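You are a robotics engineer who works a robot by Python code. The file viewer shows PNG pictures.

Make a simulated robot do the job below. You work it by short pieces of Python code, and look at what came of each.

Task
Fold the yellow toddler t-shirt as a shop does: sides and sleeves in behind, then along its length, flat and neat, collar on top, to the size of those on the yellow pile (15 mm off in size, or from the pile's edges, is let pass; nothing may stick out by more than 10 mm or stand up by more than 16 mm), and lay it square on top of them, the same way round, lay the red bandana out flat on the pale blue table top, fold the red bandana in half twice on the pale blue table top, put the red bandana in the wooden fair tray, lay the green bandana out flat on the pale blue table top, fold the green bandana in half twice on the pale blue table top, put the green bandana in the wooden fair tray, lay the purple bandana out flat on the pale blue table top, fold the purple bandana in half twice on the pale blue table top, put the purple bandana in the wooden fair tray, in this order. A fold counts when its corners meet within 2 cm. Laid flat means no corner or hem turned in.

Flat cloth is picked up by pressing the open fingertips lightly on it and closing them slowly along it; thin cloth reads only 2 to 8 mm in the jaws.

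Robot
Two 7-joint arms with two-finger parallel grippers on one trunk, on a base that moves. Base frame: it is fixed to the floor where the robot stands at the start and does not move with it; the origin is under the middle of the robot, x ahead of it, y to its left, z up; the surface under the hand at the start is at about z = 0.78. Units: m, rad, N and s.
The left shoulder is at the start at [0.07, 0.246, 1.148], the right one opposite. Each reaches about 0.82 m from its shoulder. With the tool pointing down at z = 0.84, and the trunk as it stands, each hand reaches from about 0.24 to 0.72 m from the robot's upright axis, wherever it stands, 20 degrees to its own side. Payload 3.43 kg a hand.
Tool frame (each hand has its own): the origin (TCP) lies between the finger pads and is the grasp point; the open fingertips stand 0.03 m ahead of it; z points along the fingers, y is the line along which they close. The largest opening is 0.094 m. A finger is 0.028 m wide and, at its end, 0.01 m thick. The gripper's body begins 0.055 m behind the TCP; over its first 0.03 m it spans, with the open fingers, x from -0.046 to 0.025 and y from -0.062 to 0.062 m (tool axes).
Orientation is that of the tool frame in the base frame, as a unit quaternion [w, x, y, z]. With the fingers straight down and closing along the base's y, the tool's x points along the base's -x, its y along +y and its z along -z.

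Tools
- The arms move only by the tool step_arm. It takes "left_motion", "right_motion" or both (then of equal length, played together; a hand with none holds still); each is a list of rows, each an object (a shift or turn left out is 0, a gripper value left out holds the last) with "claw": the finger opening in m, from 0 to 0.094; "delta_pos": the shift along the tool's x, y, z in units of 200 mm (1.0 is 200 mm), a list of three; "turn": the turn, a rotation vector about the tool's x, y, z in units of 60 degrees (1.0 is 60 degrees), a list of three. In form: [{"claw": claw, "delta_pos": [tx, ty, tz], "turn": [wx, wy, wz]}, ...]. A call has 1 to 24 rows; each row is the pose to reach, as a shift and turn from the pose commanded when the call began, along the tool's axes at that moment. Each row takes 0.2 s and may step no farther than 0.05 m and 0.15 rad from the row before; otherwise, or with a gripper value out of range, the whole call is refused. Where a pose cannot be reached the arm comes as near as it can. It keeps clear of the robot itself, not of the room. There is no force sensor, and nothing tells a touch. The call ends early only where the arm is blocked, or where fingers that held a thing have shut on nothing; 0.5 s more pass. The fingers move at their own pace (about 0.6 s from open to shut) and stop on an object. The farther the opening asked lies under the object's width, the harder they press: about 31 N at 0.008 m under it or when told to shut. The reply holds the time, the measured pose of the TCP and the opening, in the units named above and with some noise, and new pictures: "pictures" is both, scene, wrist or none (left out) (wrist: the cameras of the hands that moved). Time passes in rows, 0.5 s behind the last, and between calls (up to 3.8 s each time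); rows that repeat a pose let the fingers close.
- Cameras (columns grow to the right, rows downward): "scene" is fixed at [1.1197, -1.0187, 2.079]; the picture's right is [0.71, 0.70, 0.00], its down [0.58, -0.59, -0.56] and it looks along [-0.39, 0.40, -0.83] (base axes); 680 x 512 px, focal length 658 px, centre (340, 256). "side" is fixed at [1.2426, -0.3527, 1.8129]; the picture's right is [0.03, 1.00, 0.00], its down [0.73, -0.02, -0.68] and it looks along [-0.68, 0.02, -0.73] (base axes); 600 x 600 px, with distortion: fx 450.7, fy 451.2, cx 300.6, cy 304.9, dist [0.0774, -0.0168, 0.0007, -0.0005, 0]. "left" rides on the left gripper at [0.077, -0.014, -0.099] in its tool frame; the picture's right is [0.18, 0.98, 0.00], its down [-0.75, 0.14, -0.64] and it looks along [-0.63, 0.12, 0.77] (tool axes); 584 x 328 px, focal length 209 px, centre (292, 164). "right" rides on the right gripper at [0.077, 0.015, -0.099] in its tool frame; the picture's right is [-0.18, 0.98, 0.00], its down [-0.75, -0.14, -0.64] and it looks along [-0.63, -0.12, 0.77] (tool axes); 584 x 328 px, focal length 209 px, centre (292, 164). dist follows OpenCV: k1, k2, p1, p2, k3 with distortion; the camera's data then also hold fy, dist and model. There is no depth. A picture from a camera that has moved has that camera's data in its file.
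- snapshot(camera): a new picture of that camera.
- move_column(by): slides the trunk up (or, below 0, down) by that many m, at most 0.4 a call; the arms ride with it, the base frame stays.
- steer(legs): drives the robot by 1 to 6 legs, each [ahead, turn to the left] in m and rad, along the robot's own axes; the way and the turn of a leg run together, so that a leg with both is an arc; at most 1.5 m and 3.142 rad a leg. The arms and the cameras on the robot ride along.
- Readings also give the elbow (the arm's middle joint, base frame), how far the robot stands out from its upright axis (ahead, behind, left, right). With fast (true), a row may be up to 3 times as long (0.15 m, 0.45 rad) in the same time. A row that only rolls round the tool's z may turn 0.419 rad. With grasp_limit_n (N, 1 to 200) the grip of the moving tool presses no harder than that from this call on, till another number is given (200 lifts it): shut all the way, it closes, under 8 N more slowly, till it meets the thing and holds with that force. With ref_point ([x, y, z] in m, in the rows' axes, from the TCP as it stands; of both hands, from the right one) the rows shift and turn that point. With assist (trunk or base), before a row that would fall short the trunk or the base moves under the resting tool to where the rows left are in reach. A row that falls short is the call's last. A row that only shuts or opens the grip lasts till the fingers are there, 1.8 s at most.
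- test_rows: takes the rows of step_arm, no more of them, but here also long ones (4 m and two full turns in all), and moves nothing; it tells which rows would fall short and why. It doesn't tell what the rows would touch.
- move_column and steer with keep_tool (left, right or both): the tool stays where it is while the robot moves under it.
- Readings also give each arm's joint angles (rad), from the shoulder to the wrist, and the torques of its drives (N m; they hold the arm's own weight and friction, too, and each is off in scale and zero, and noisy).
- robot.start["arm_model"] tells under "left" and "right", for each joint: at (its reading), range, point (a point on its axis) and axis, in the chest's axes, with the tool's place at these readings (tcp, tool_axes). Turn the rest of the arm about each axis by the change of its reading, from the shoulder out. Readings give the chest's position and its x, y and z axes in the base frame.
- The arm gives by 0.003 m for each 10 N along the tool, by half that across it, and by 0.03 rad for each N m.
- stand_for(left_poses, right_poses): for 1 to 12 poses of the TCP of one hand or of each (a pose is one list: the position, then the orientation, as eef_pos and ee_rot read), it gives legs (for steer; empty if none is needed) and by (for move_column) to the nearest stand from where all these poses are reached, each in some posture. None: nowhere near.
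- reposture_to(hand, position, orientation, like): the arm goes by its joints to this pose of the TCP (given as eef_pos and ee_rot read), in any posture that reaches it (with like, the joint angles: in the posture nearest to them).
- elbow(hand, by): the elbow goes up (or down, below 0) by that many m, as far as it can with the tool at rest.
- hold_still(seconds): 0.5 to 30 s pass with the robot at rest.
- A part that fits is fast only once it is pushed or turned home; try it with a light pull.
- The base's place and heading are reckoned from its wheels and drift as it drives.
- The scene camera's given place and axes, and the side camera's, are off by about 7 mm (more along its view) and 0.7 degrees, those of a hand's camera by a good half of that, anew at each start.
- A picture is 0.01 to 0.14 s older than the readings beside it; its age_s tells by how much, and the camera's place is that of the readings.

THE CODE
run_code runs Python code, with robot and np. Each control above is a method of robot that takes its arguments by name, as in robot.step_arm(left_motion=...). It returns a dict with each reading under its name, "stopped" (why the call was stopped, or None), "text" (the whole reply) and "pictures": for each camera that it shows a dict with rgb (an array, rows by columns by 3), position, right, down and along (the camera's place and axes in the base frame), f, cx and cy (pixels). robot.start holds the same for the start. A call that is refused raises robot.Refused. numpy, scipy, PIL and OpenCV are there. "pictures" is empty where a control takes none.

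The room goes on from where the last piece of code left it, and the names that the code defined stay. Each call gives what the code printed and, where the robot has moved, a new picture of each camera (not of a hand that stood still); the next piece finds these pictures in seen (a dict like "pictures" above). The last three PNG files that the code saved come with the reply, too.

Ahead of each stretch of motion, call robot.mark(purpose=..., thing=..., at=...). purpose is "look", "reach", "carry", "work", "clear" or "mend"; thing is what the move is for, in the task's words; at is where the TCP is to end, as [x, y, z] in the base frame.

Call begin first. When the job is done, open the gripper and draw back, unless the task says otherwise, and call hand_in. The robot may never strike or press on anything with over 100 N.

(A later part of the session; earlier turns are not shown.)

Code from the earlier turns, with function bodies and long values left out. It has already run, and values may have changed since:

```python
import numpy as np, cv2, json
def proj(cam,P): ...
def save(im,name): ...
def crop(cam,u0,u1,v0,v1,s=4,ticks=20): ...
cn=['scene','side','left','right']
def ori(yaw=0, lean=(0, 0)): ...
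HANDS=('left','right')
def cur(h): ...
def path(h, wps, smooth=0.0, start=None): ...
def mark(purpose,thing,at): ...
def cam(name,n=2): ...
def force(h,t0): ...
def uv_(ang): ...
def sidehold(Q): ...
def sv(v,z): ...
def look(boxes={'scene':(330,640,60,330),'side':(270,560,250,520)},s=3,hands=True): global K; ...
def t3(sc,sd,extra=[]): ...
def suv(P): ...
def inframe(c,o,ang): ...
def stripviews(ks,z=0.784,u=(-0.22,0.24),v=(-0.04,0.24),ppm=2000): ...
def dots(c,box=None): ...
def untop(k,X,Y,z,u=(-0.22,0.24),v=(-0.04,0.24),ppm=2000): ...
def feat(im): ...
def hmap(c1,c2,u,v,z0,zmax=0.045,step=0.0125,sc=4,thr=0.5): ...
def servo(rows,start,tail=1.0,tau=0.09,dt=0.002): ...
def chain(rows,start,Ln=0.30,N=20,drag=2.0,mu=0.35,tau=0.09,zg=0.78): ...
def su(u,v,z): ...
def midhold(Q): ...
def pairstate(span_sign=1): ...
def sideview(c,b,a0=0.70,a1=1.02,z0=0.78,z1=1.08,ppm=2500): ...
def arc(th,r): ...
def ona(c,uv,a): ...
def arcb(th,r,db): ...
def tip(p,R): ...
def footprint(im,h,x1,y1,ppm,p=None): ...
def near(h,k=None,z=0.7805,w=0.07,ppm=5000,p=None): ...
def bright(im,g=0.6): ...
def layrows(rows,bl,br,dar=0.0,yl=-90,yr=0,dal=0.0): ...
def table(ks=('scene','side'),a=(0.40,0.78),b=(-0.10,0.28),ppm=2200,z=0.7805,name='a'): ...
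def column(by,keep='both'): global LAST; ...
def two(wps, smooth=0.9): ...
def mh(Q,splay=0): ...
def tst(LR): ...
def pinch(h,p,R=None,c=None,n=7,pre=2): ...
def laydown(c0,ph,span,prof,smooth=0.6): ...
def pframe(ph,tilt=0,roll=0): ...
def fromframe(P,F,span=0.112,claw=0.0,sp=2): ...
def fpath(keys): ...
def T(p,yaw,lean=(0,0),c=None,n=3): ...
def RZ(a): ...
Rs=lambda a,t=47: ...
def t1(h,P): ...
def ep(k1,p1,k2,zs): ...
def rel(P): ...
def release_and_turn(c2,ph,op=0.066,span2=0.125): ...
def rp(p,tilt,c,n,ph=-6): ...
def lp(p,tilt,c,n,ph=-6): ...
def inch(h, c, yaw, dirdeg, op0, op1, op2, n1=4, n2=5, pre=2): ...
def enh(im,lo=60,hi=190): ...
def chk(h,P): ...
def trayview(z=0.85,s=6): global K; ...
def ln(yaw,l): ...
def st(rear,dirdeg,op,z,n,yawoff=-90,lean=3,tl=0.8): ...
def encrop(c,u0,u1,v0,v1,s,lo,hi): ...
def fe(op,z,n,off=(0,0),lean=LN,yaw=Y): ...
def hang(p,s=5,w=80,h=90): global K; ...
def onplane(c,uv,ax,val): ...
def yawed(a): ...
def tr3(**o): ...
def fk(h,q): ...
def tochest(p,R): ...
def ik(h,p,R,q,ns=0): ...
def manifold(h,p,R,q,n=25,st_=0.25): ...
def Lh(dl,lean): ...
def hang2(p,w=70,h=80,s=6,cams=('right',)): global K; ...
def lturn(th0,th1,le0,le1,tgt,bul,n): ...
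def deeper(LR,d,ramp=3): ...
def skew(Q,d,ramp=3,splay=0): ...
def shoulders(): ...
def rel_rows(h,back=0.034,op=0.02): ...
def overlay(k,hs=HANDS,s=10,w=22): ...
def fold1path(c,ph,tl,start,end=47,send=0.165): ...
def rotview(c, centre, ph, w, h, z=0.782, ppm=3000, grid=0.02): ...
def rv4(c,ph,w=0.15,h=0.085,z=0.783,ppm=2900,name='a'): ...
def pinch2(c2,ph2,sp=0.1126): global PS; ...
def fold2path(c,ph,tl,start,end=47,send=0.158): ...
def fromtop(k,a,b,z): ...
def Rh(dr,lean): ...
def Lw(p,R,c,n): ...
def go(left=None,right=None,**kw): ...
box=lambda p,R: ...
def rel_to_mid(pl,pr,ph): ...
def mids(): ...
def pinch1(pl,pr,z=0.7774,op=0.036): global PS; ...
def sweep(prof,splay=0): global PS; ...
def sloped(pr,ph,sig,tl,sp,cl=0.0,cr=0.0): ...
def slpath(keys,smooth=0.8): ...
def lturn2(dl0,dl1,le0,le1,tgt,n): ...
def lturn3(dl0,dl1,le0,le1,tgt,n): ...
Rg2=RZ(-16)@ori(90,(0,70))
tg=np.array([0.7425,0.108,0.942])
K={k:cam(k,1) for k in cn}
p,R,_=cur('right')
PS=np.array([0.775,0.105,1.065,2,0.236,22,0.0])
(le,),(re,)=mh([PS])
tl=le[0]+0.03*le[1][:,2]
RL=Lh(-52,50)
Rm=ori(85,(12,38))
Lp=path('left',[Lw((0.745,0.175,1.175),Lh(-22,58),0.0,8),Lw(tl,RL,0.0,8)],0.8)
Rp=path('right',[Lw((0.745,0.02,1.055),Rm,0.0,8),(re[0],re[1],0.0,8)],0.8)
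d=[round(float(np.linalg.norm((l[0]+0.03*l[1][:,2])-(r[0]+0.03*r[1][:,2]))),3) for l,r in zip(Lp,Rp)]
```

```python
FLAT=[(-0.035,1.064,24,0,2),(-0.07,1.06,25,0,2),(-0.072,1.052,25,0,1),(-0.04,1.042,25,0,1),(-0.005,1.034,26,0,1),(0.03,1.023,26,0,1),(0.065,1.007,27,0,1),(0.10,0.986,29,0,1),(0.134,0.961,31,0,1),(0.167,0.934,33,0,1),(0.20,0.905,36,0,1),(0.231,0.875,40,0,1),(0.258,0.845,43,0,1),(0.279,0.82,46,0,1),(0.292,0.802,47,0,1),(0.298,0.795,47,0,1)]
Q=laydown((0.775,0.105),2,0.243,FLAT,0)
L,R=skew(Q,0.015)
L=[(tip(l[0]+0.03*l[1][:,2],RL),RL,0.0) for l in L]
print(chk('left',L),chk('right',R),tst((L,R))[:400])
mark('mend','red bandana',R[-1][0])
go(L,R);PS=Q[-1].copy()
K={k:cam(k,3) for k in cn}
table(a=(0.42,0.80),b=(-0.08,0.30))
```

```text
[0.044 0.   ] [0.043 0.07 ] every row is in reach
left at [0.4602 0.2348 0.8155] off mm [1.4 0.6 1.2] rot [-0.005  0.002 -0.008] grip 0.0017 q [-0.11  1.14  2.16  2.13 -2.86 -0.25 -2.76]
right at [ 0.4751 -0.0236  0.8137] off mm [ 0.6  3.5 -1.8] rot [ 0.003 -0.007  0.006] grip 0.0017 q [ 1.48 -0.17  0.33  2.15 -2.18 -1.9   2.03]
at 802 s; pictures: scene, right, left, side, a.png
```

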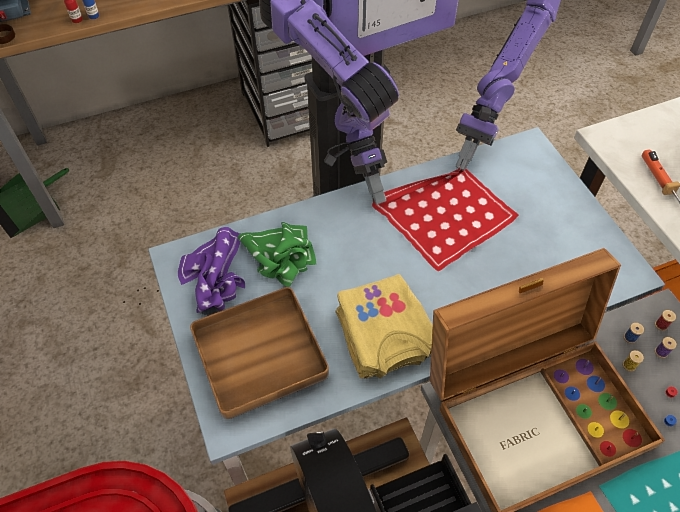

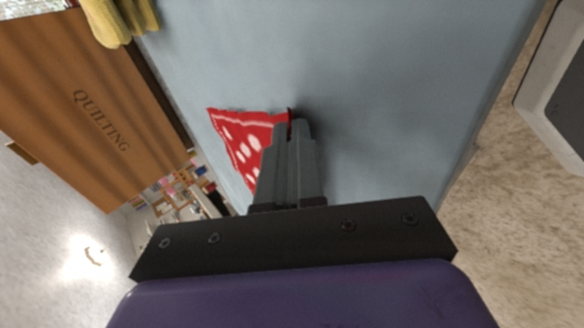

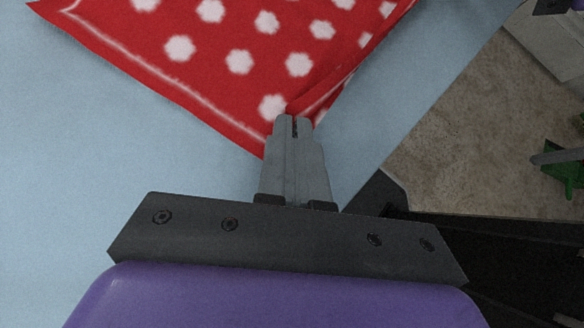

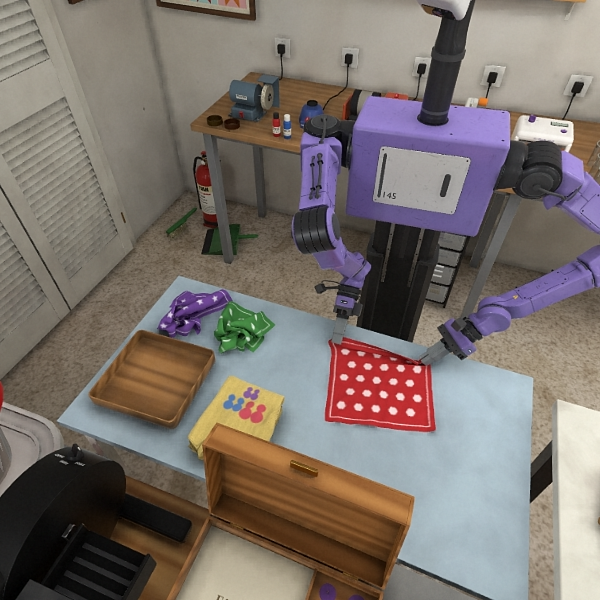

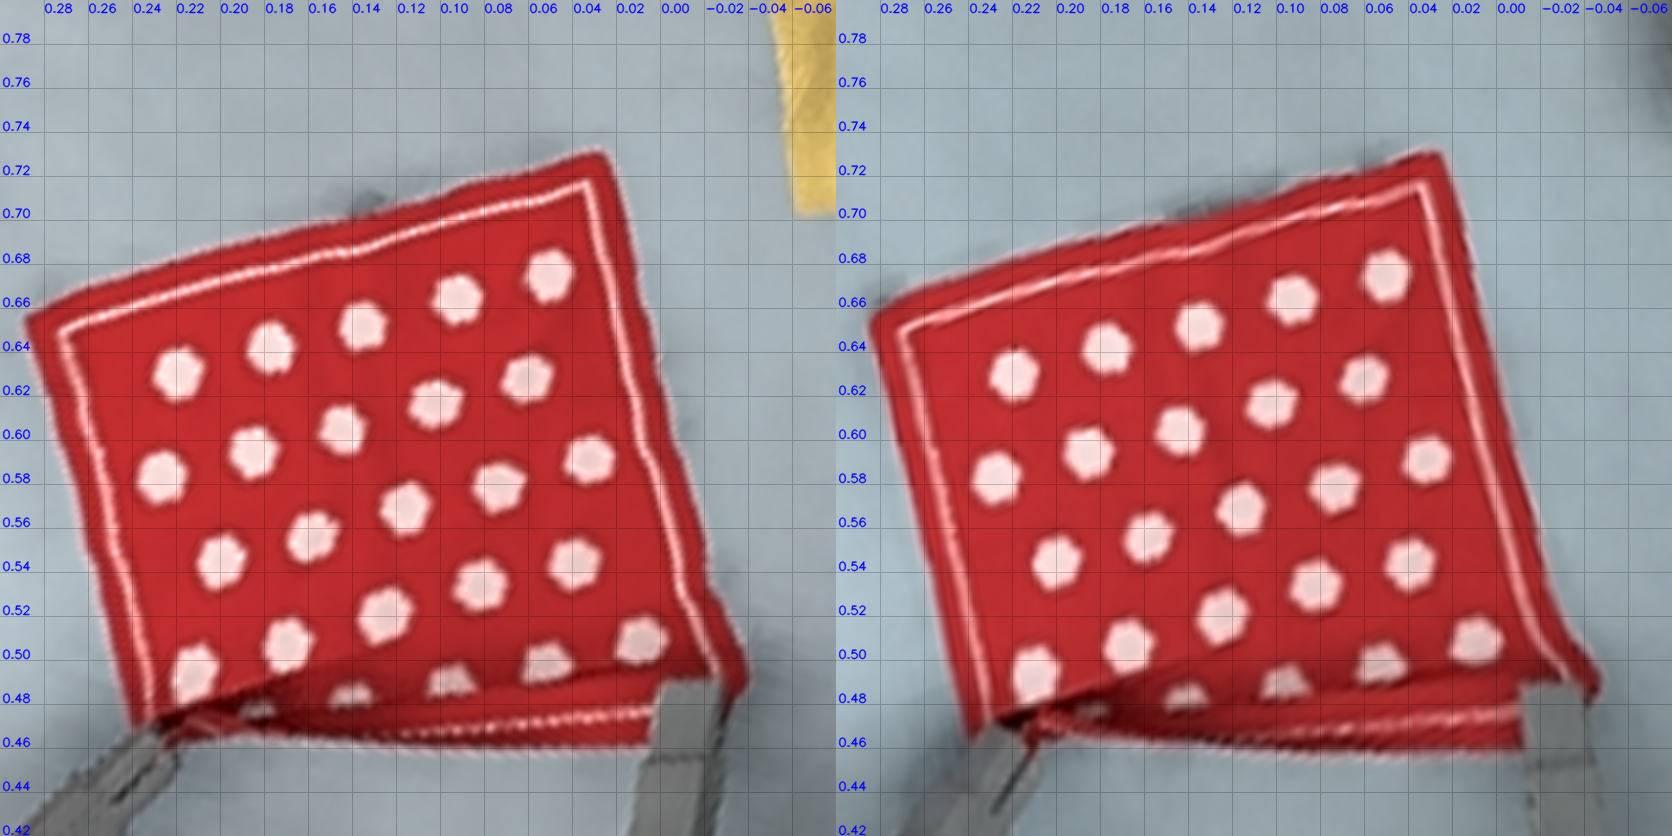

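```python
K={k:cam(k,6) for k in cn}
save(bright(crop(K['left'],230,400,30,180,9,10)),'b')
p=np.array([0.48,0.2,0.79]);u0,v0=proj(K['side'],p).astype(int);u1,v1=proj(K['scene'],p).astype(int)
save(np.hstack([bright(crop(K['side'],u0-35,u0+25,v0-25,v0+25,14,10)),bright(crop(K['scene'],u1-35,u1+25,v1-25,v1+25,14,10))]),'a')
```

```text
at 802 s; pictures: b.png, a.png
```

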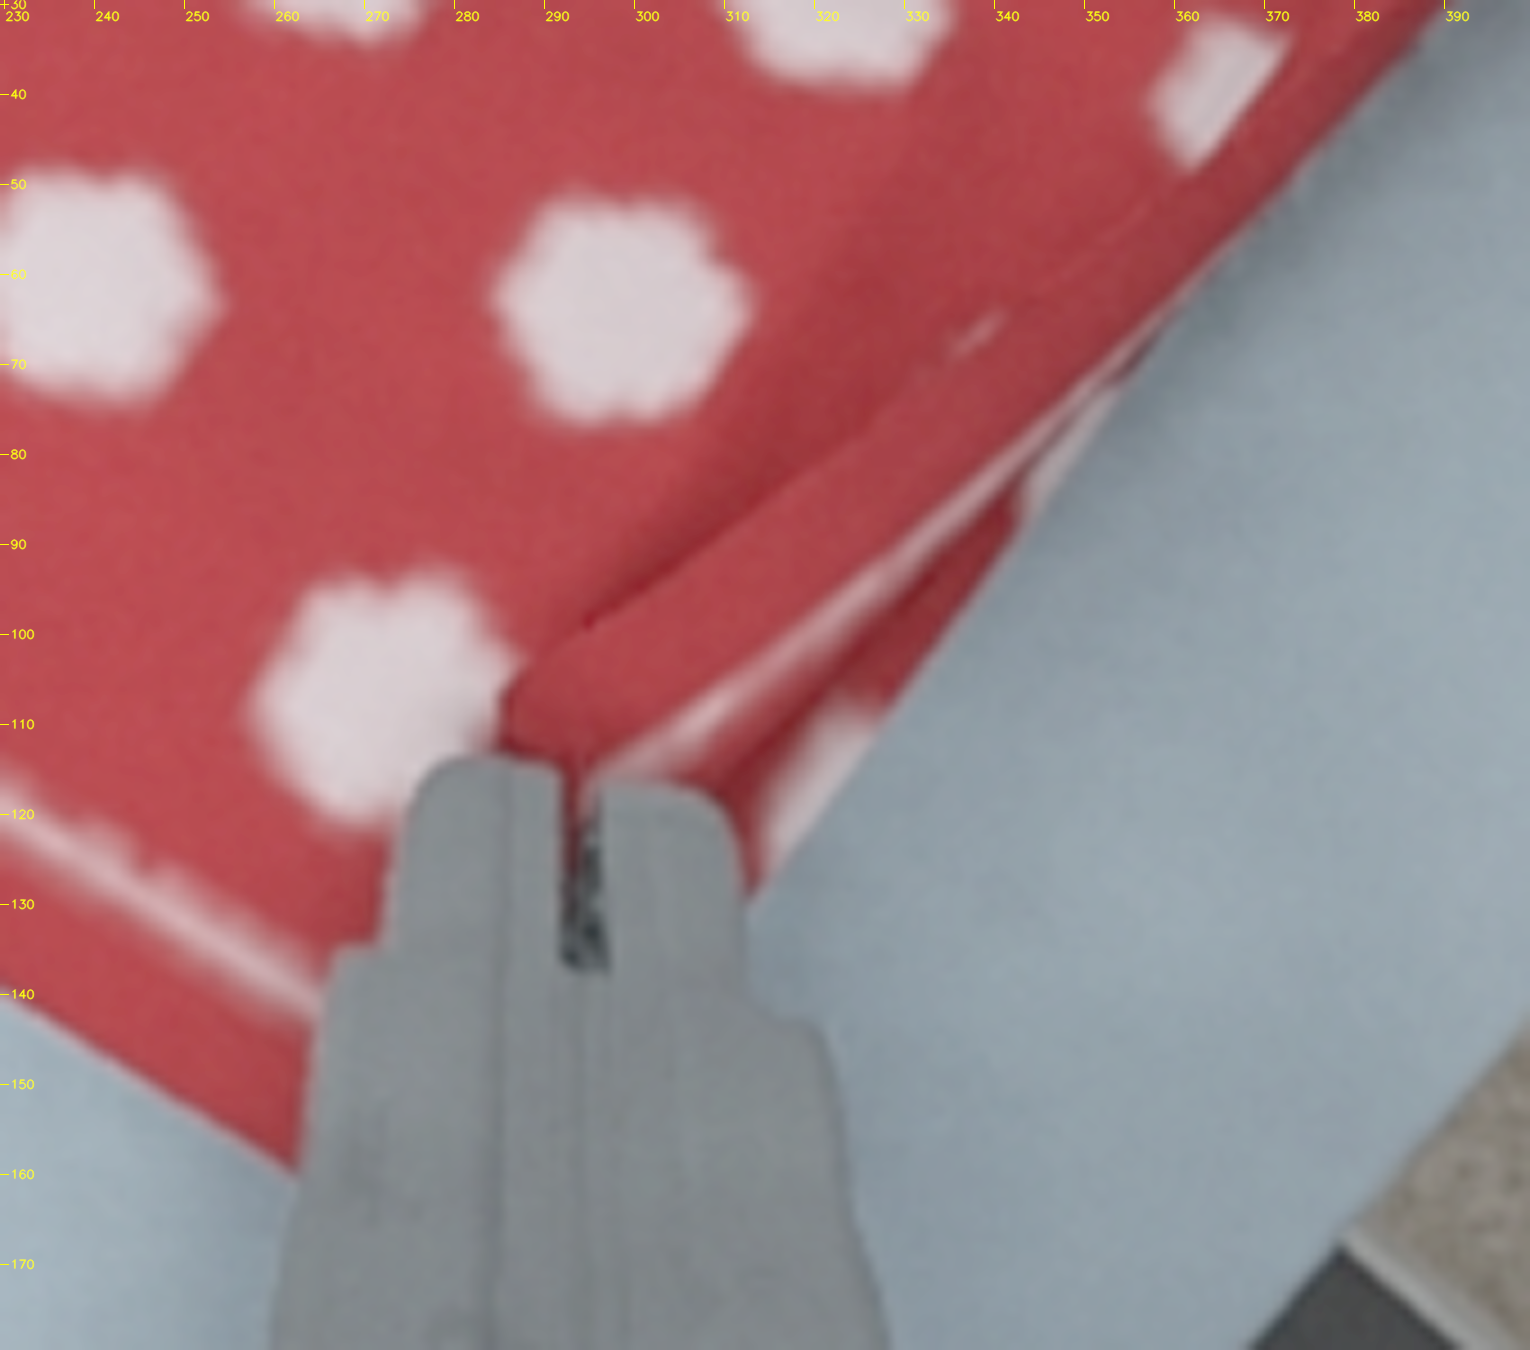

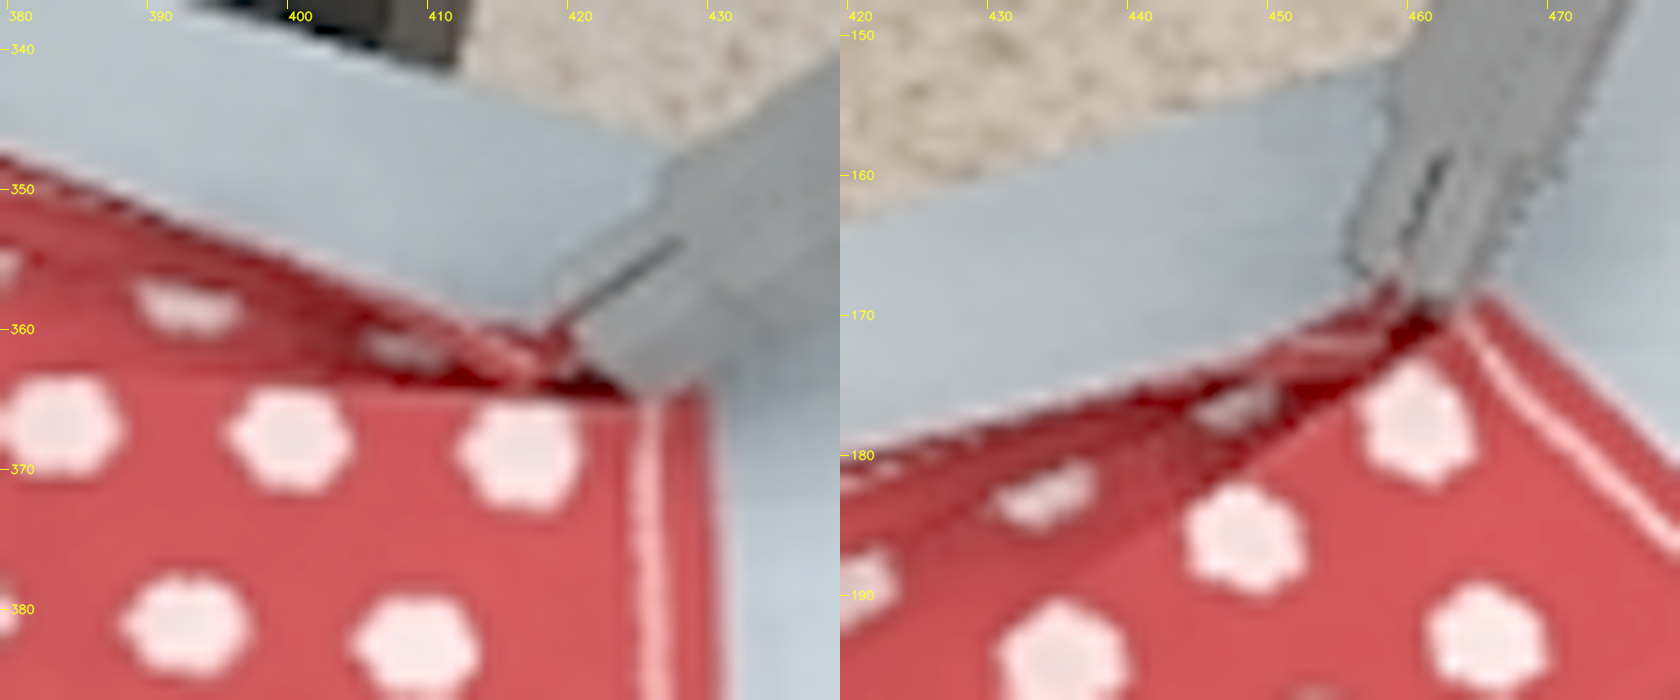

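```python
p,R,_=cur('left')
go(path('left',[(p+[0,0,0.007],R,0.022,3),(None,None,None,1)],0))
K={k:cam(k,4) for k in cn}
save(bright(crop(K['left'],230,400,30,180,9,10)),'b')
p=np.array([0.48,0.2,0.79]);u0,v0=proj(K['side'],p).astype(int);u1,v1=proj(K['scene'],p).astype(int)
save(np.hstack([bright(crop(K['side'],u0-35,u0+25,v0-25,v0+25,14,10)),bright(crop(K['scene'],u1-35,u1+25,v1-25,v1+25,14,10))]),'a')
```

```text
left at [0.4599 0.2374 0.8207] off mm [ 1.1  3.3 -0.6] rot [ 0.     0.005 -0.008] grip 0.0217 q [-0.11  1.16  2.17  2.15 -2.86 -0.26 -2.75]
at 803 s; pictures: scene, left, side, b.png, a.png
```

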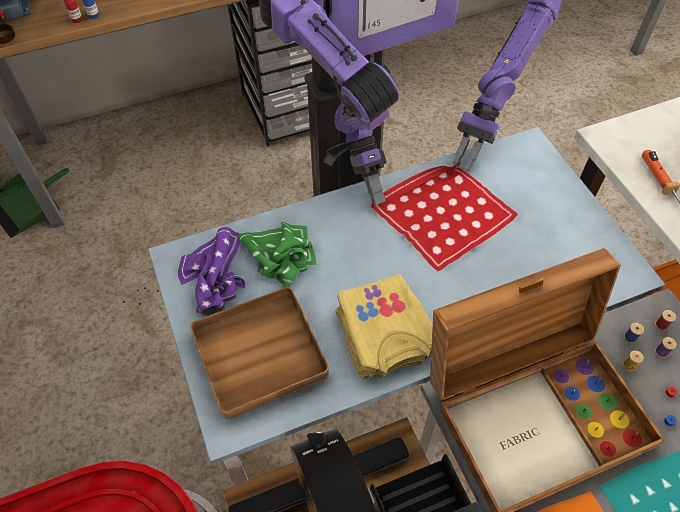

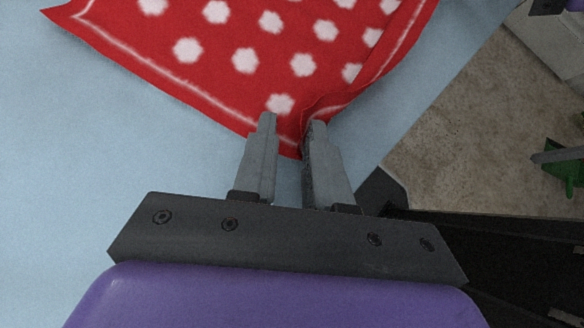

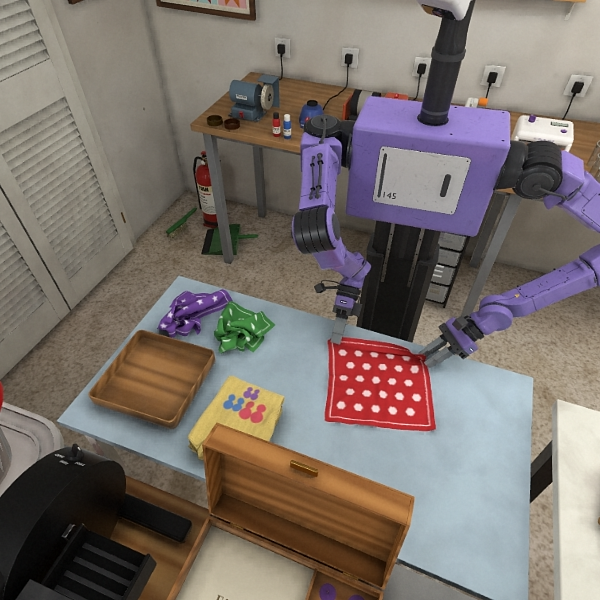

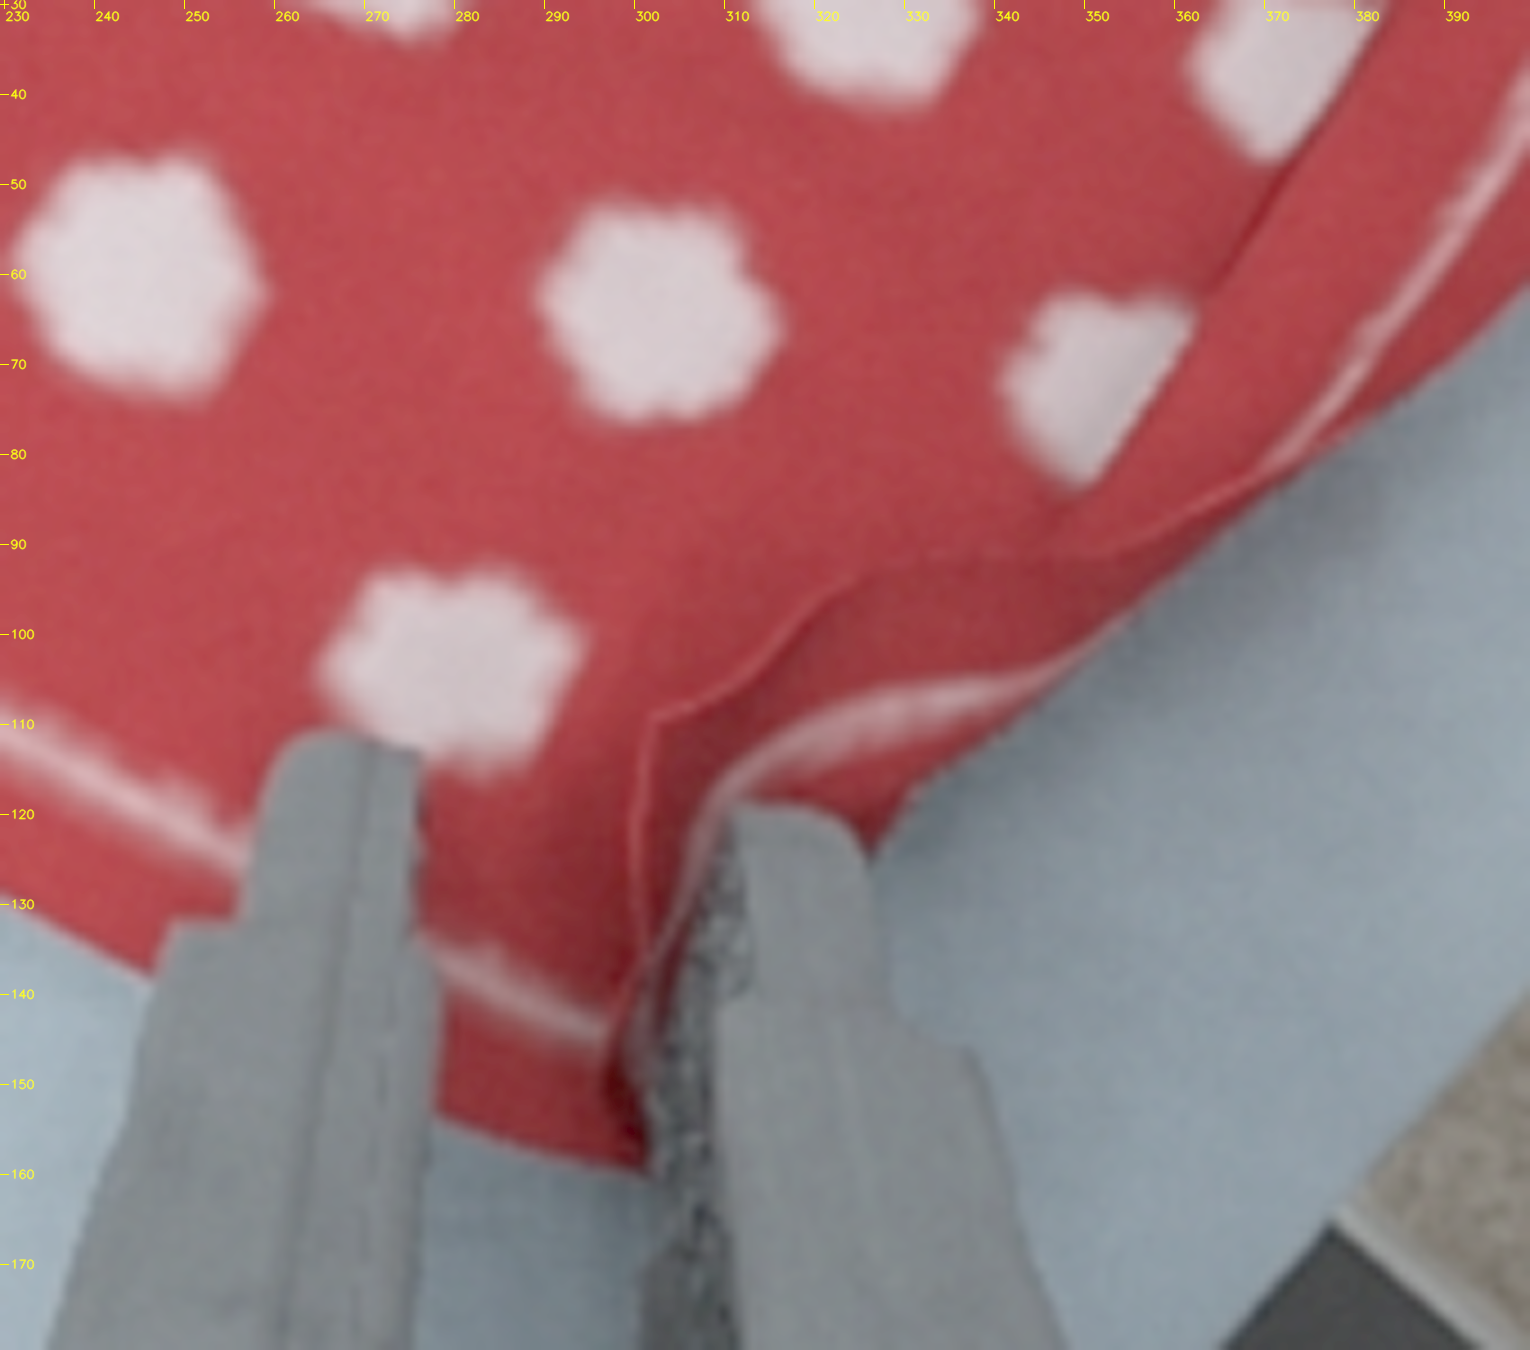

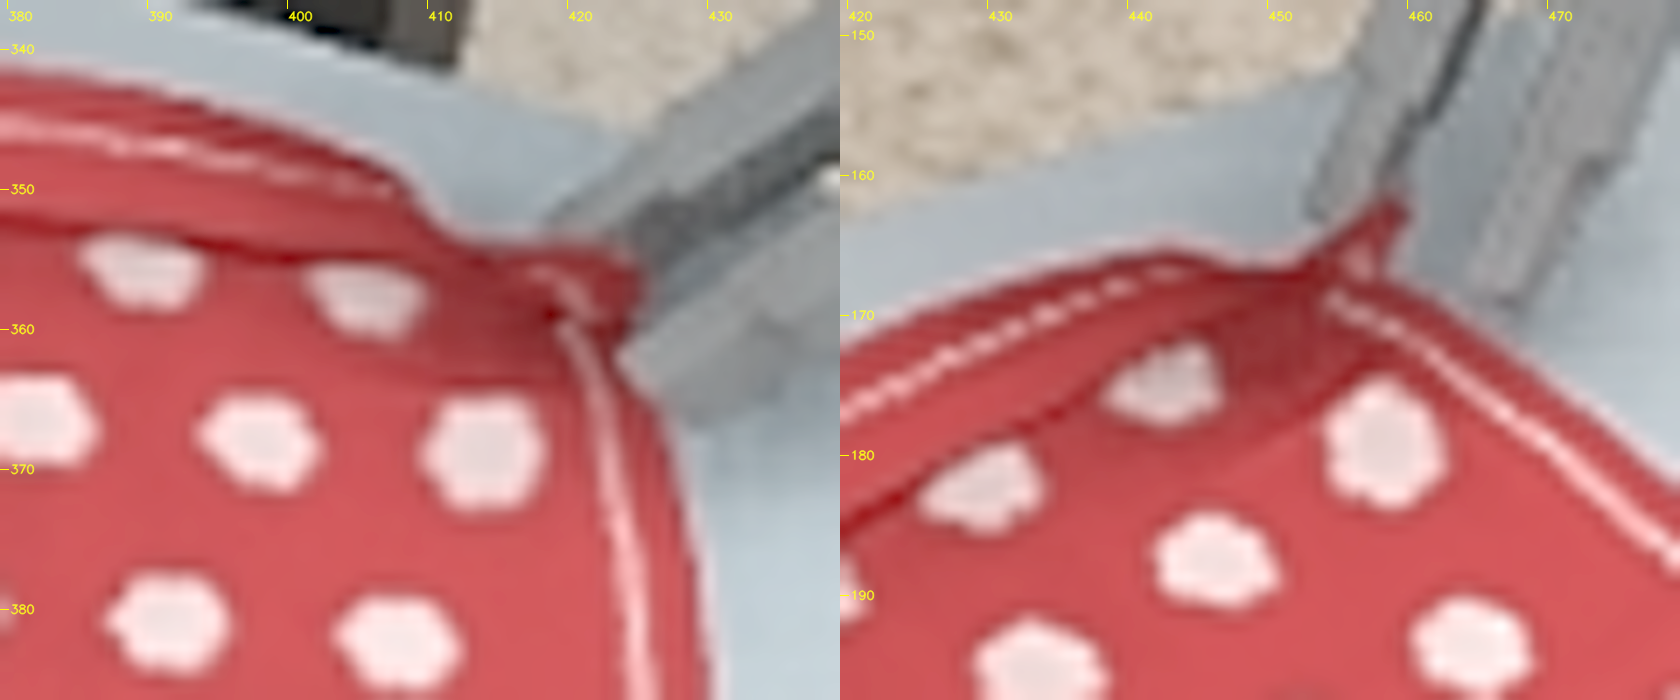

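```python
p,R,_=cur('left')
A=path('left',[(p+0.009*R[:,1]+0.003*R[:,2],R,0.0,4),(None,None,None,1)],0)
t=A[-1][0]+0.03*R[:,2];print(t)
R2=Lh(-40,50)
B=path('left',[Lw((0.44,0.207,0.806),R2,0.0,3),Lw((0.418,0.200,0.80),R2,0.0,3)],0.4,start=A[-1])
print(t1('left',A+B))
mark('mend','red bandana',B[-1][0]);go(A+B)
K={k:cam(k,3) for k in cn}
table(a=(0.38,0.76),b=(-0.08,0.30))
```

```text
[0.46726402 0.20867403 0.80007164]
left hand would fall short: row 7, 8, 9, 10, 11 (row 7: joint 3, 5 at its end (1 is at the shoulder); short by 0.004 m and 0.035 rad; another posture of the arm reaches the last pose; with assist the robot looks for a place from which the rows are in reach)
Traceback (most recent call last):
  File "code305", line 7, in <module>
    mark('mend','red bandana',B[-1][0]);go(A+B)
                                        ~~^^^^^
  File "code257", line 7, in go
    return _go0(left,right,**kw)
  File "code64", line 12, in go
    if 'every row is in reach' not in r['text']: raise RuntimeError(r['text'])
                                                 ^^^^^^^^^^^^^^^^^^^^^^^^^^^^^
RuntimeError: left hand would fall short: row 7, 8, 9, 10, 11 (row 7: joint 3, 5 at its end (1 is at the shoulder); short by 0.004 m and 0.035 rad; another posture of the arm reaches the last pose; with assist the robot looks for a place from which the rows are in reach)
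at 803 s; pictures: scene, side
```

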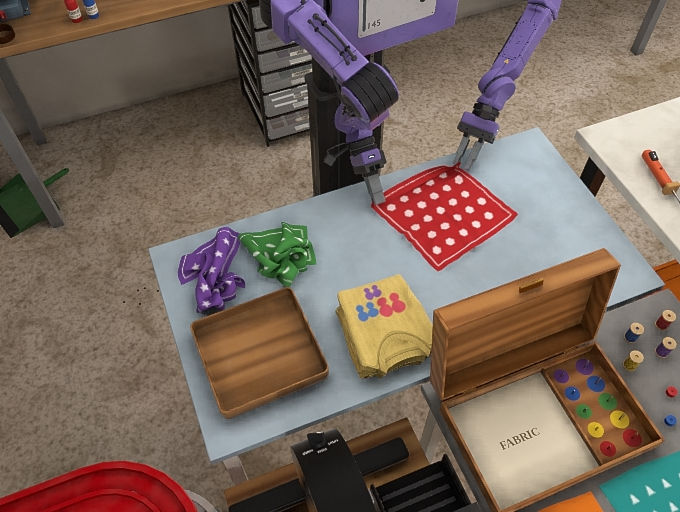

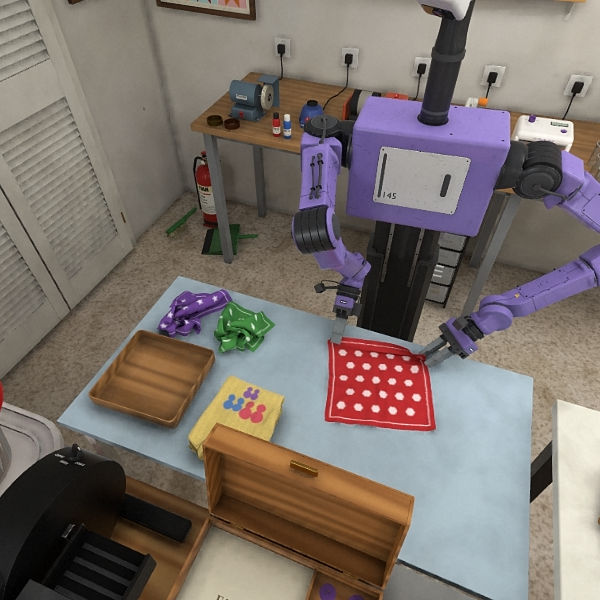

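```python
for dl,le in[(-52,50),(-60,48),(-52,35),(-40,30),(-60,35)]:
    R2=Lh(dl,le)
    B=path('left',[Lw((0.44,0.207,0.806),R2,0.0,3),Lw((0.418,0.200,0.80),R2,0.0,3)],0.4,start=A[-1])
    print(dl,le,chk('left',A+B),t1('left',A+B)[:200])
```

```text
-52 50 [0.009 0.   ] every row is in reach
-60 48 [0.008 0.048] every row is in reach
-52 35 [0.009 0.087] every row is in reach
-40 30 [0.01  0.136] every row is in reach
-60 35 [0.008 0.099] every row is in reach
at 803 s; pictures: scene, side
```

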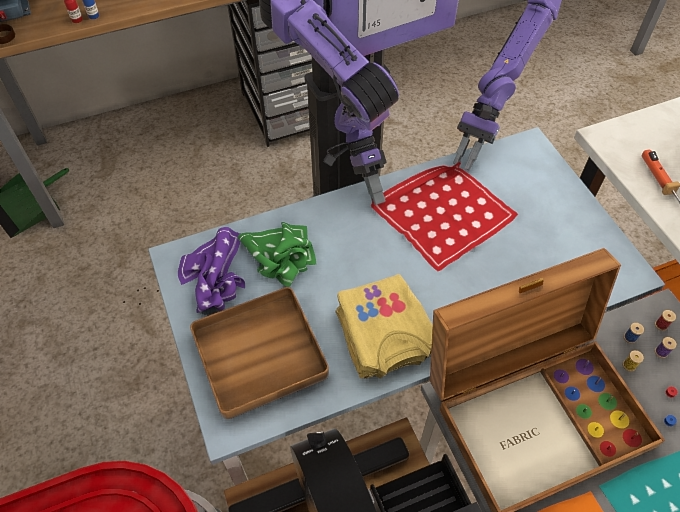

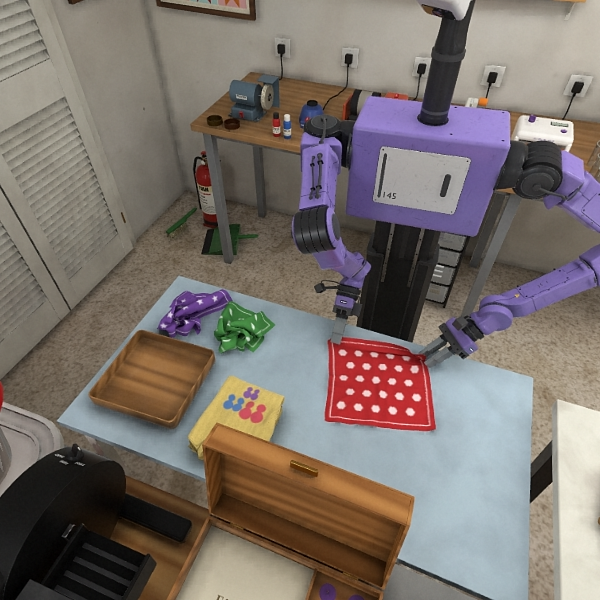

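```python
R2=Lh(-52,50)
B=path('left',[Lw((0.44,0.207,0.806),R2,0.0,3),Lw((0.418,0.200,0.802),R2,0.0,3)],0.4,start=A[-1])
mark('mend','red bandana',B[-1][0]);go(A+B)
K={k:cam(k,3) for k in cn}
table(a=(0.38,0.76),b=(-0.08,0.30))
save(bright(crop(K['left'],200,400,30,180,7,10)),'b')
```

```text
left at [0.4049 0.2213 0.8208] off mm [ 1.   3.2 -0.5] rot [ 0.005  0.002 -0.006] grip 0.0017 q [-0.58  1.05  2.5   2.24 -2.88 -0.3  -2.95]
at 805 s; pictures: scene, left, side, a.png, b.png
```

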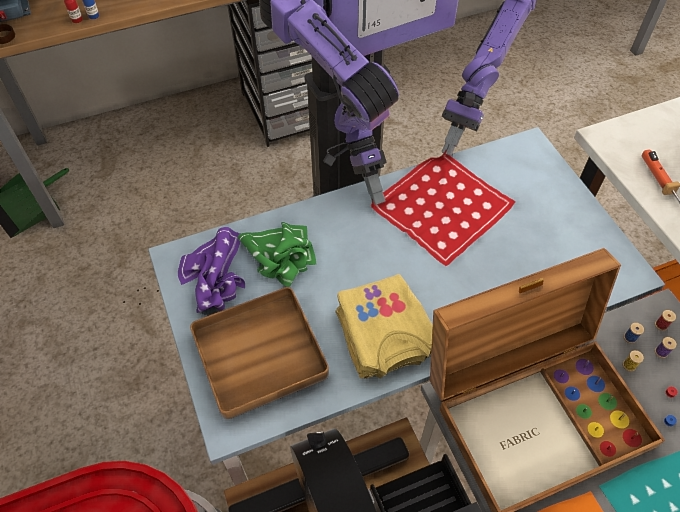

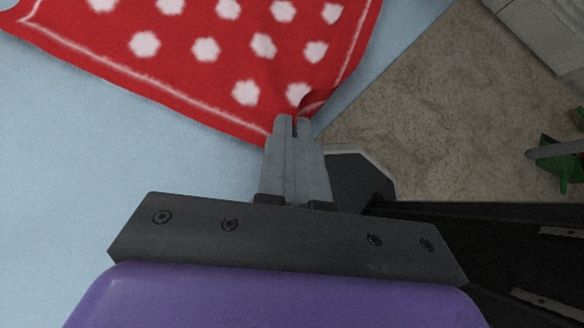

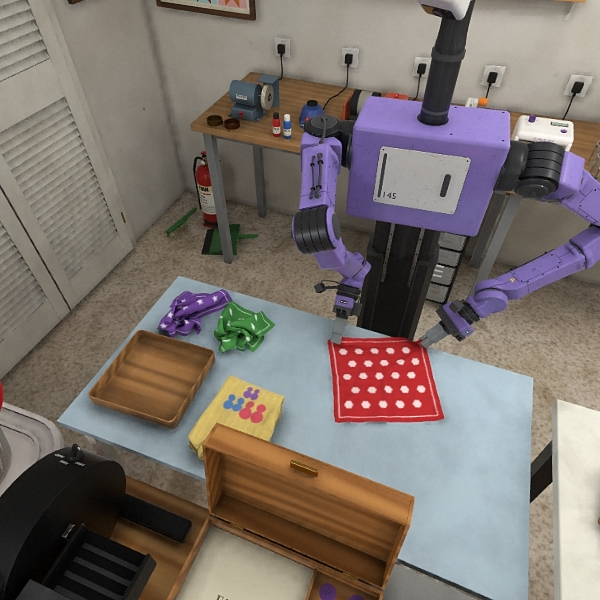

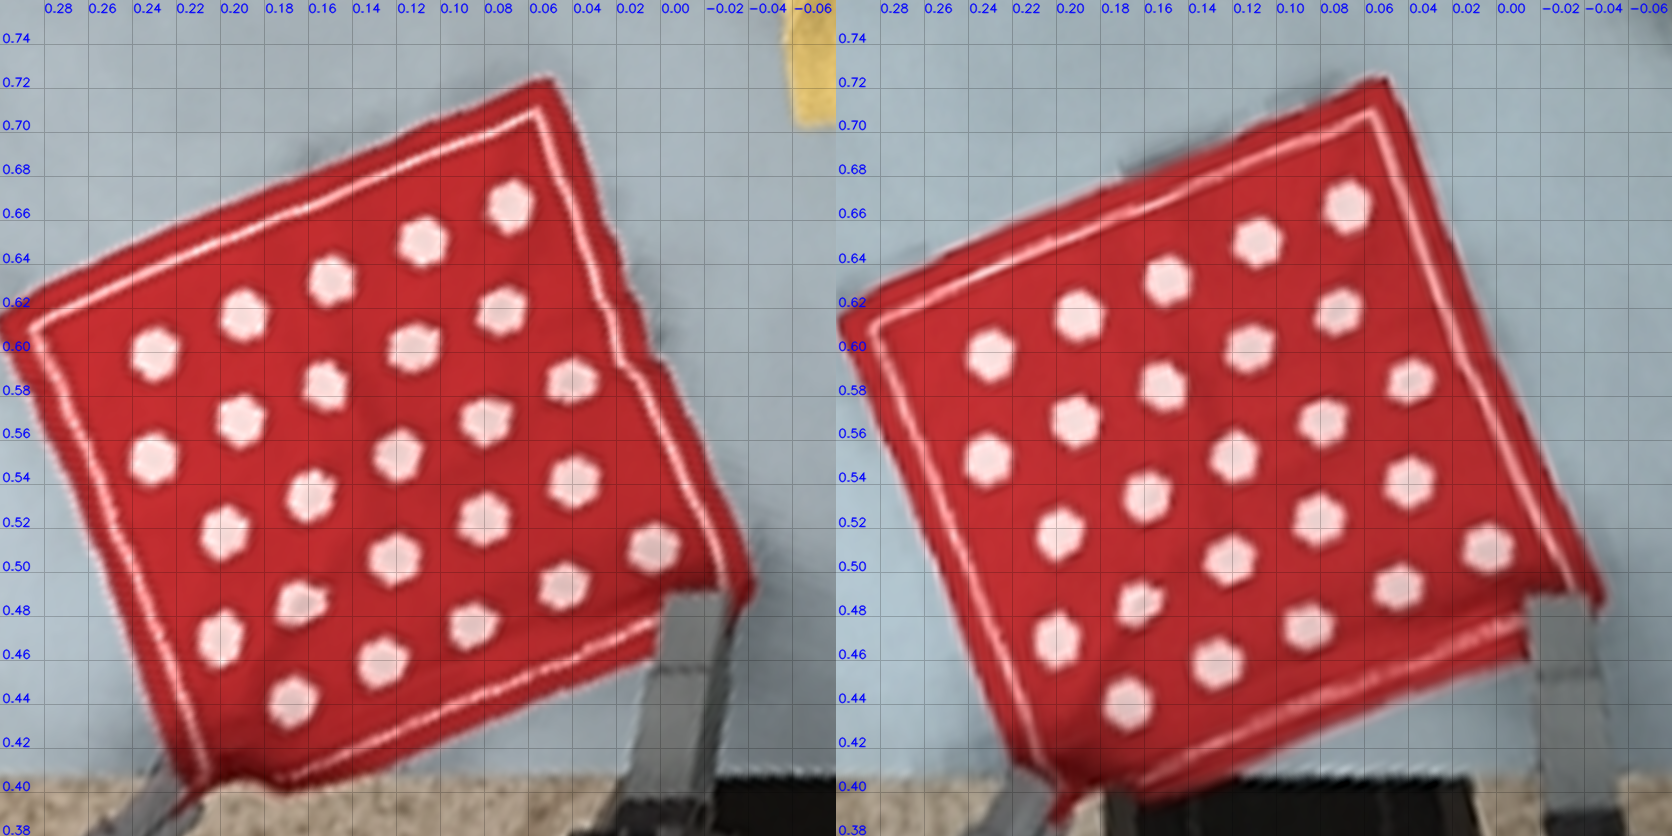

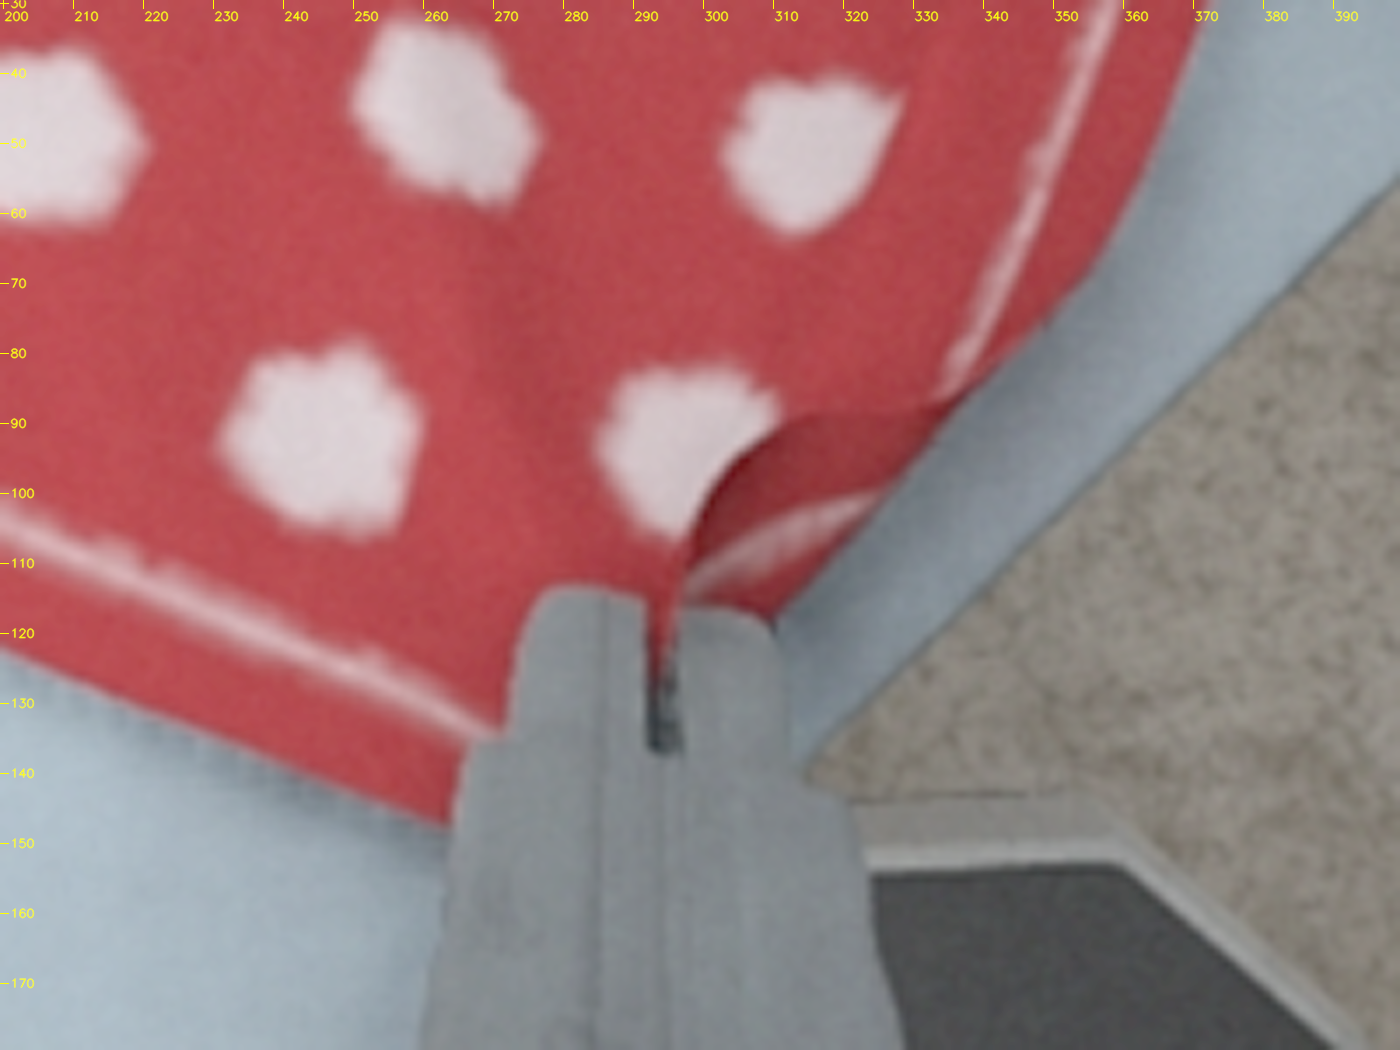

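```python
ph=23;u,v=uv_(ph)
pl=np.array([0.493,0.250,0])-0.012*v;pr=np.array([0.601,-0.003,0])+0.012*v
p,R,_=cur('left')
Lp=path('left',[(p+0.002*R[:,1],R,0.024,2),(p-0.045*R[:,2],R,0.028,4),Lw((0.44,0.25,0.86),Lh(-10,25),0.03,6),T((0.47,0.25,0.855),-130,(4,4),0.036,8),T(pl+[0,0,0.815],ph-90,(0,0),0.036,8)],0.6)
R1=rel_rows('right')
Rp=R1+path('right',[T(pr-0.12*u+[0,0,0.845],95,(30,3),0.026,4),T(pr-0.04*u+[0,0,0.85],108,ln(ph,8),0.036,7),T(pr+[0,0,0.815],ph+90,(0,0),0.036,5)],0.7,start=R1[-1])
print(chk('left',Lp),chk('right',Rp))
mark('reach','red bandana',Rp[-1][0]);go(Lp,Rp)
K={k:cam(k,3) for k in cn}
def mids(ph):
    ims=[rotview(K[h],cur(h)[0],ph,0.06,0.16,0.7812,4000,0.01) for h in HANDS];save(np.hstack(ims),'b')
mids(ph);table(a=(0.36,0.76),b=(-0.08,0.32),ppm=2100)
```

```text
[0.011 0.141] [0.014 0.075]
Traceback (most recent call last):
  File "code308", line 8, in <module>
    mark('reach','red bandana',Rp[-1][0]);go(Lp,Rp)
                                          ~~^^^^^^^
  File "code257", line 7, in go
    return _go0(left,right,**kw)
  File "code64", line 12, in go
    if 'every row is in reach' not in r['text']: raise RuntimeError(r['text'])
                                                 ^^^^^^^^^^^^^^^^^^^^^^^^^^^^^
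RuntimeError: left hand would fall short: row 4, 5, 6, 7, 8, 9, 10, 11, 12, 13 (row 4: joint 3, 5, 7 at its end (1 is at the shoulder); short by 0.011 m and 0.0 rad; another posture of the arm reaches the last pose; with assist the robot looks for a place from which the rows are in reach)
at 805 s; pictures: scene, side
```

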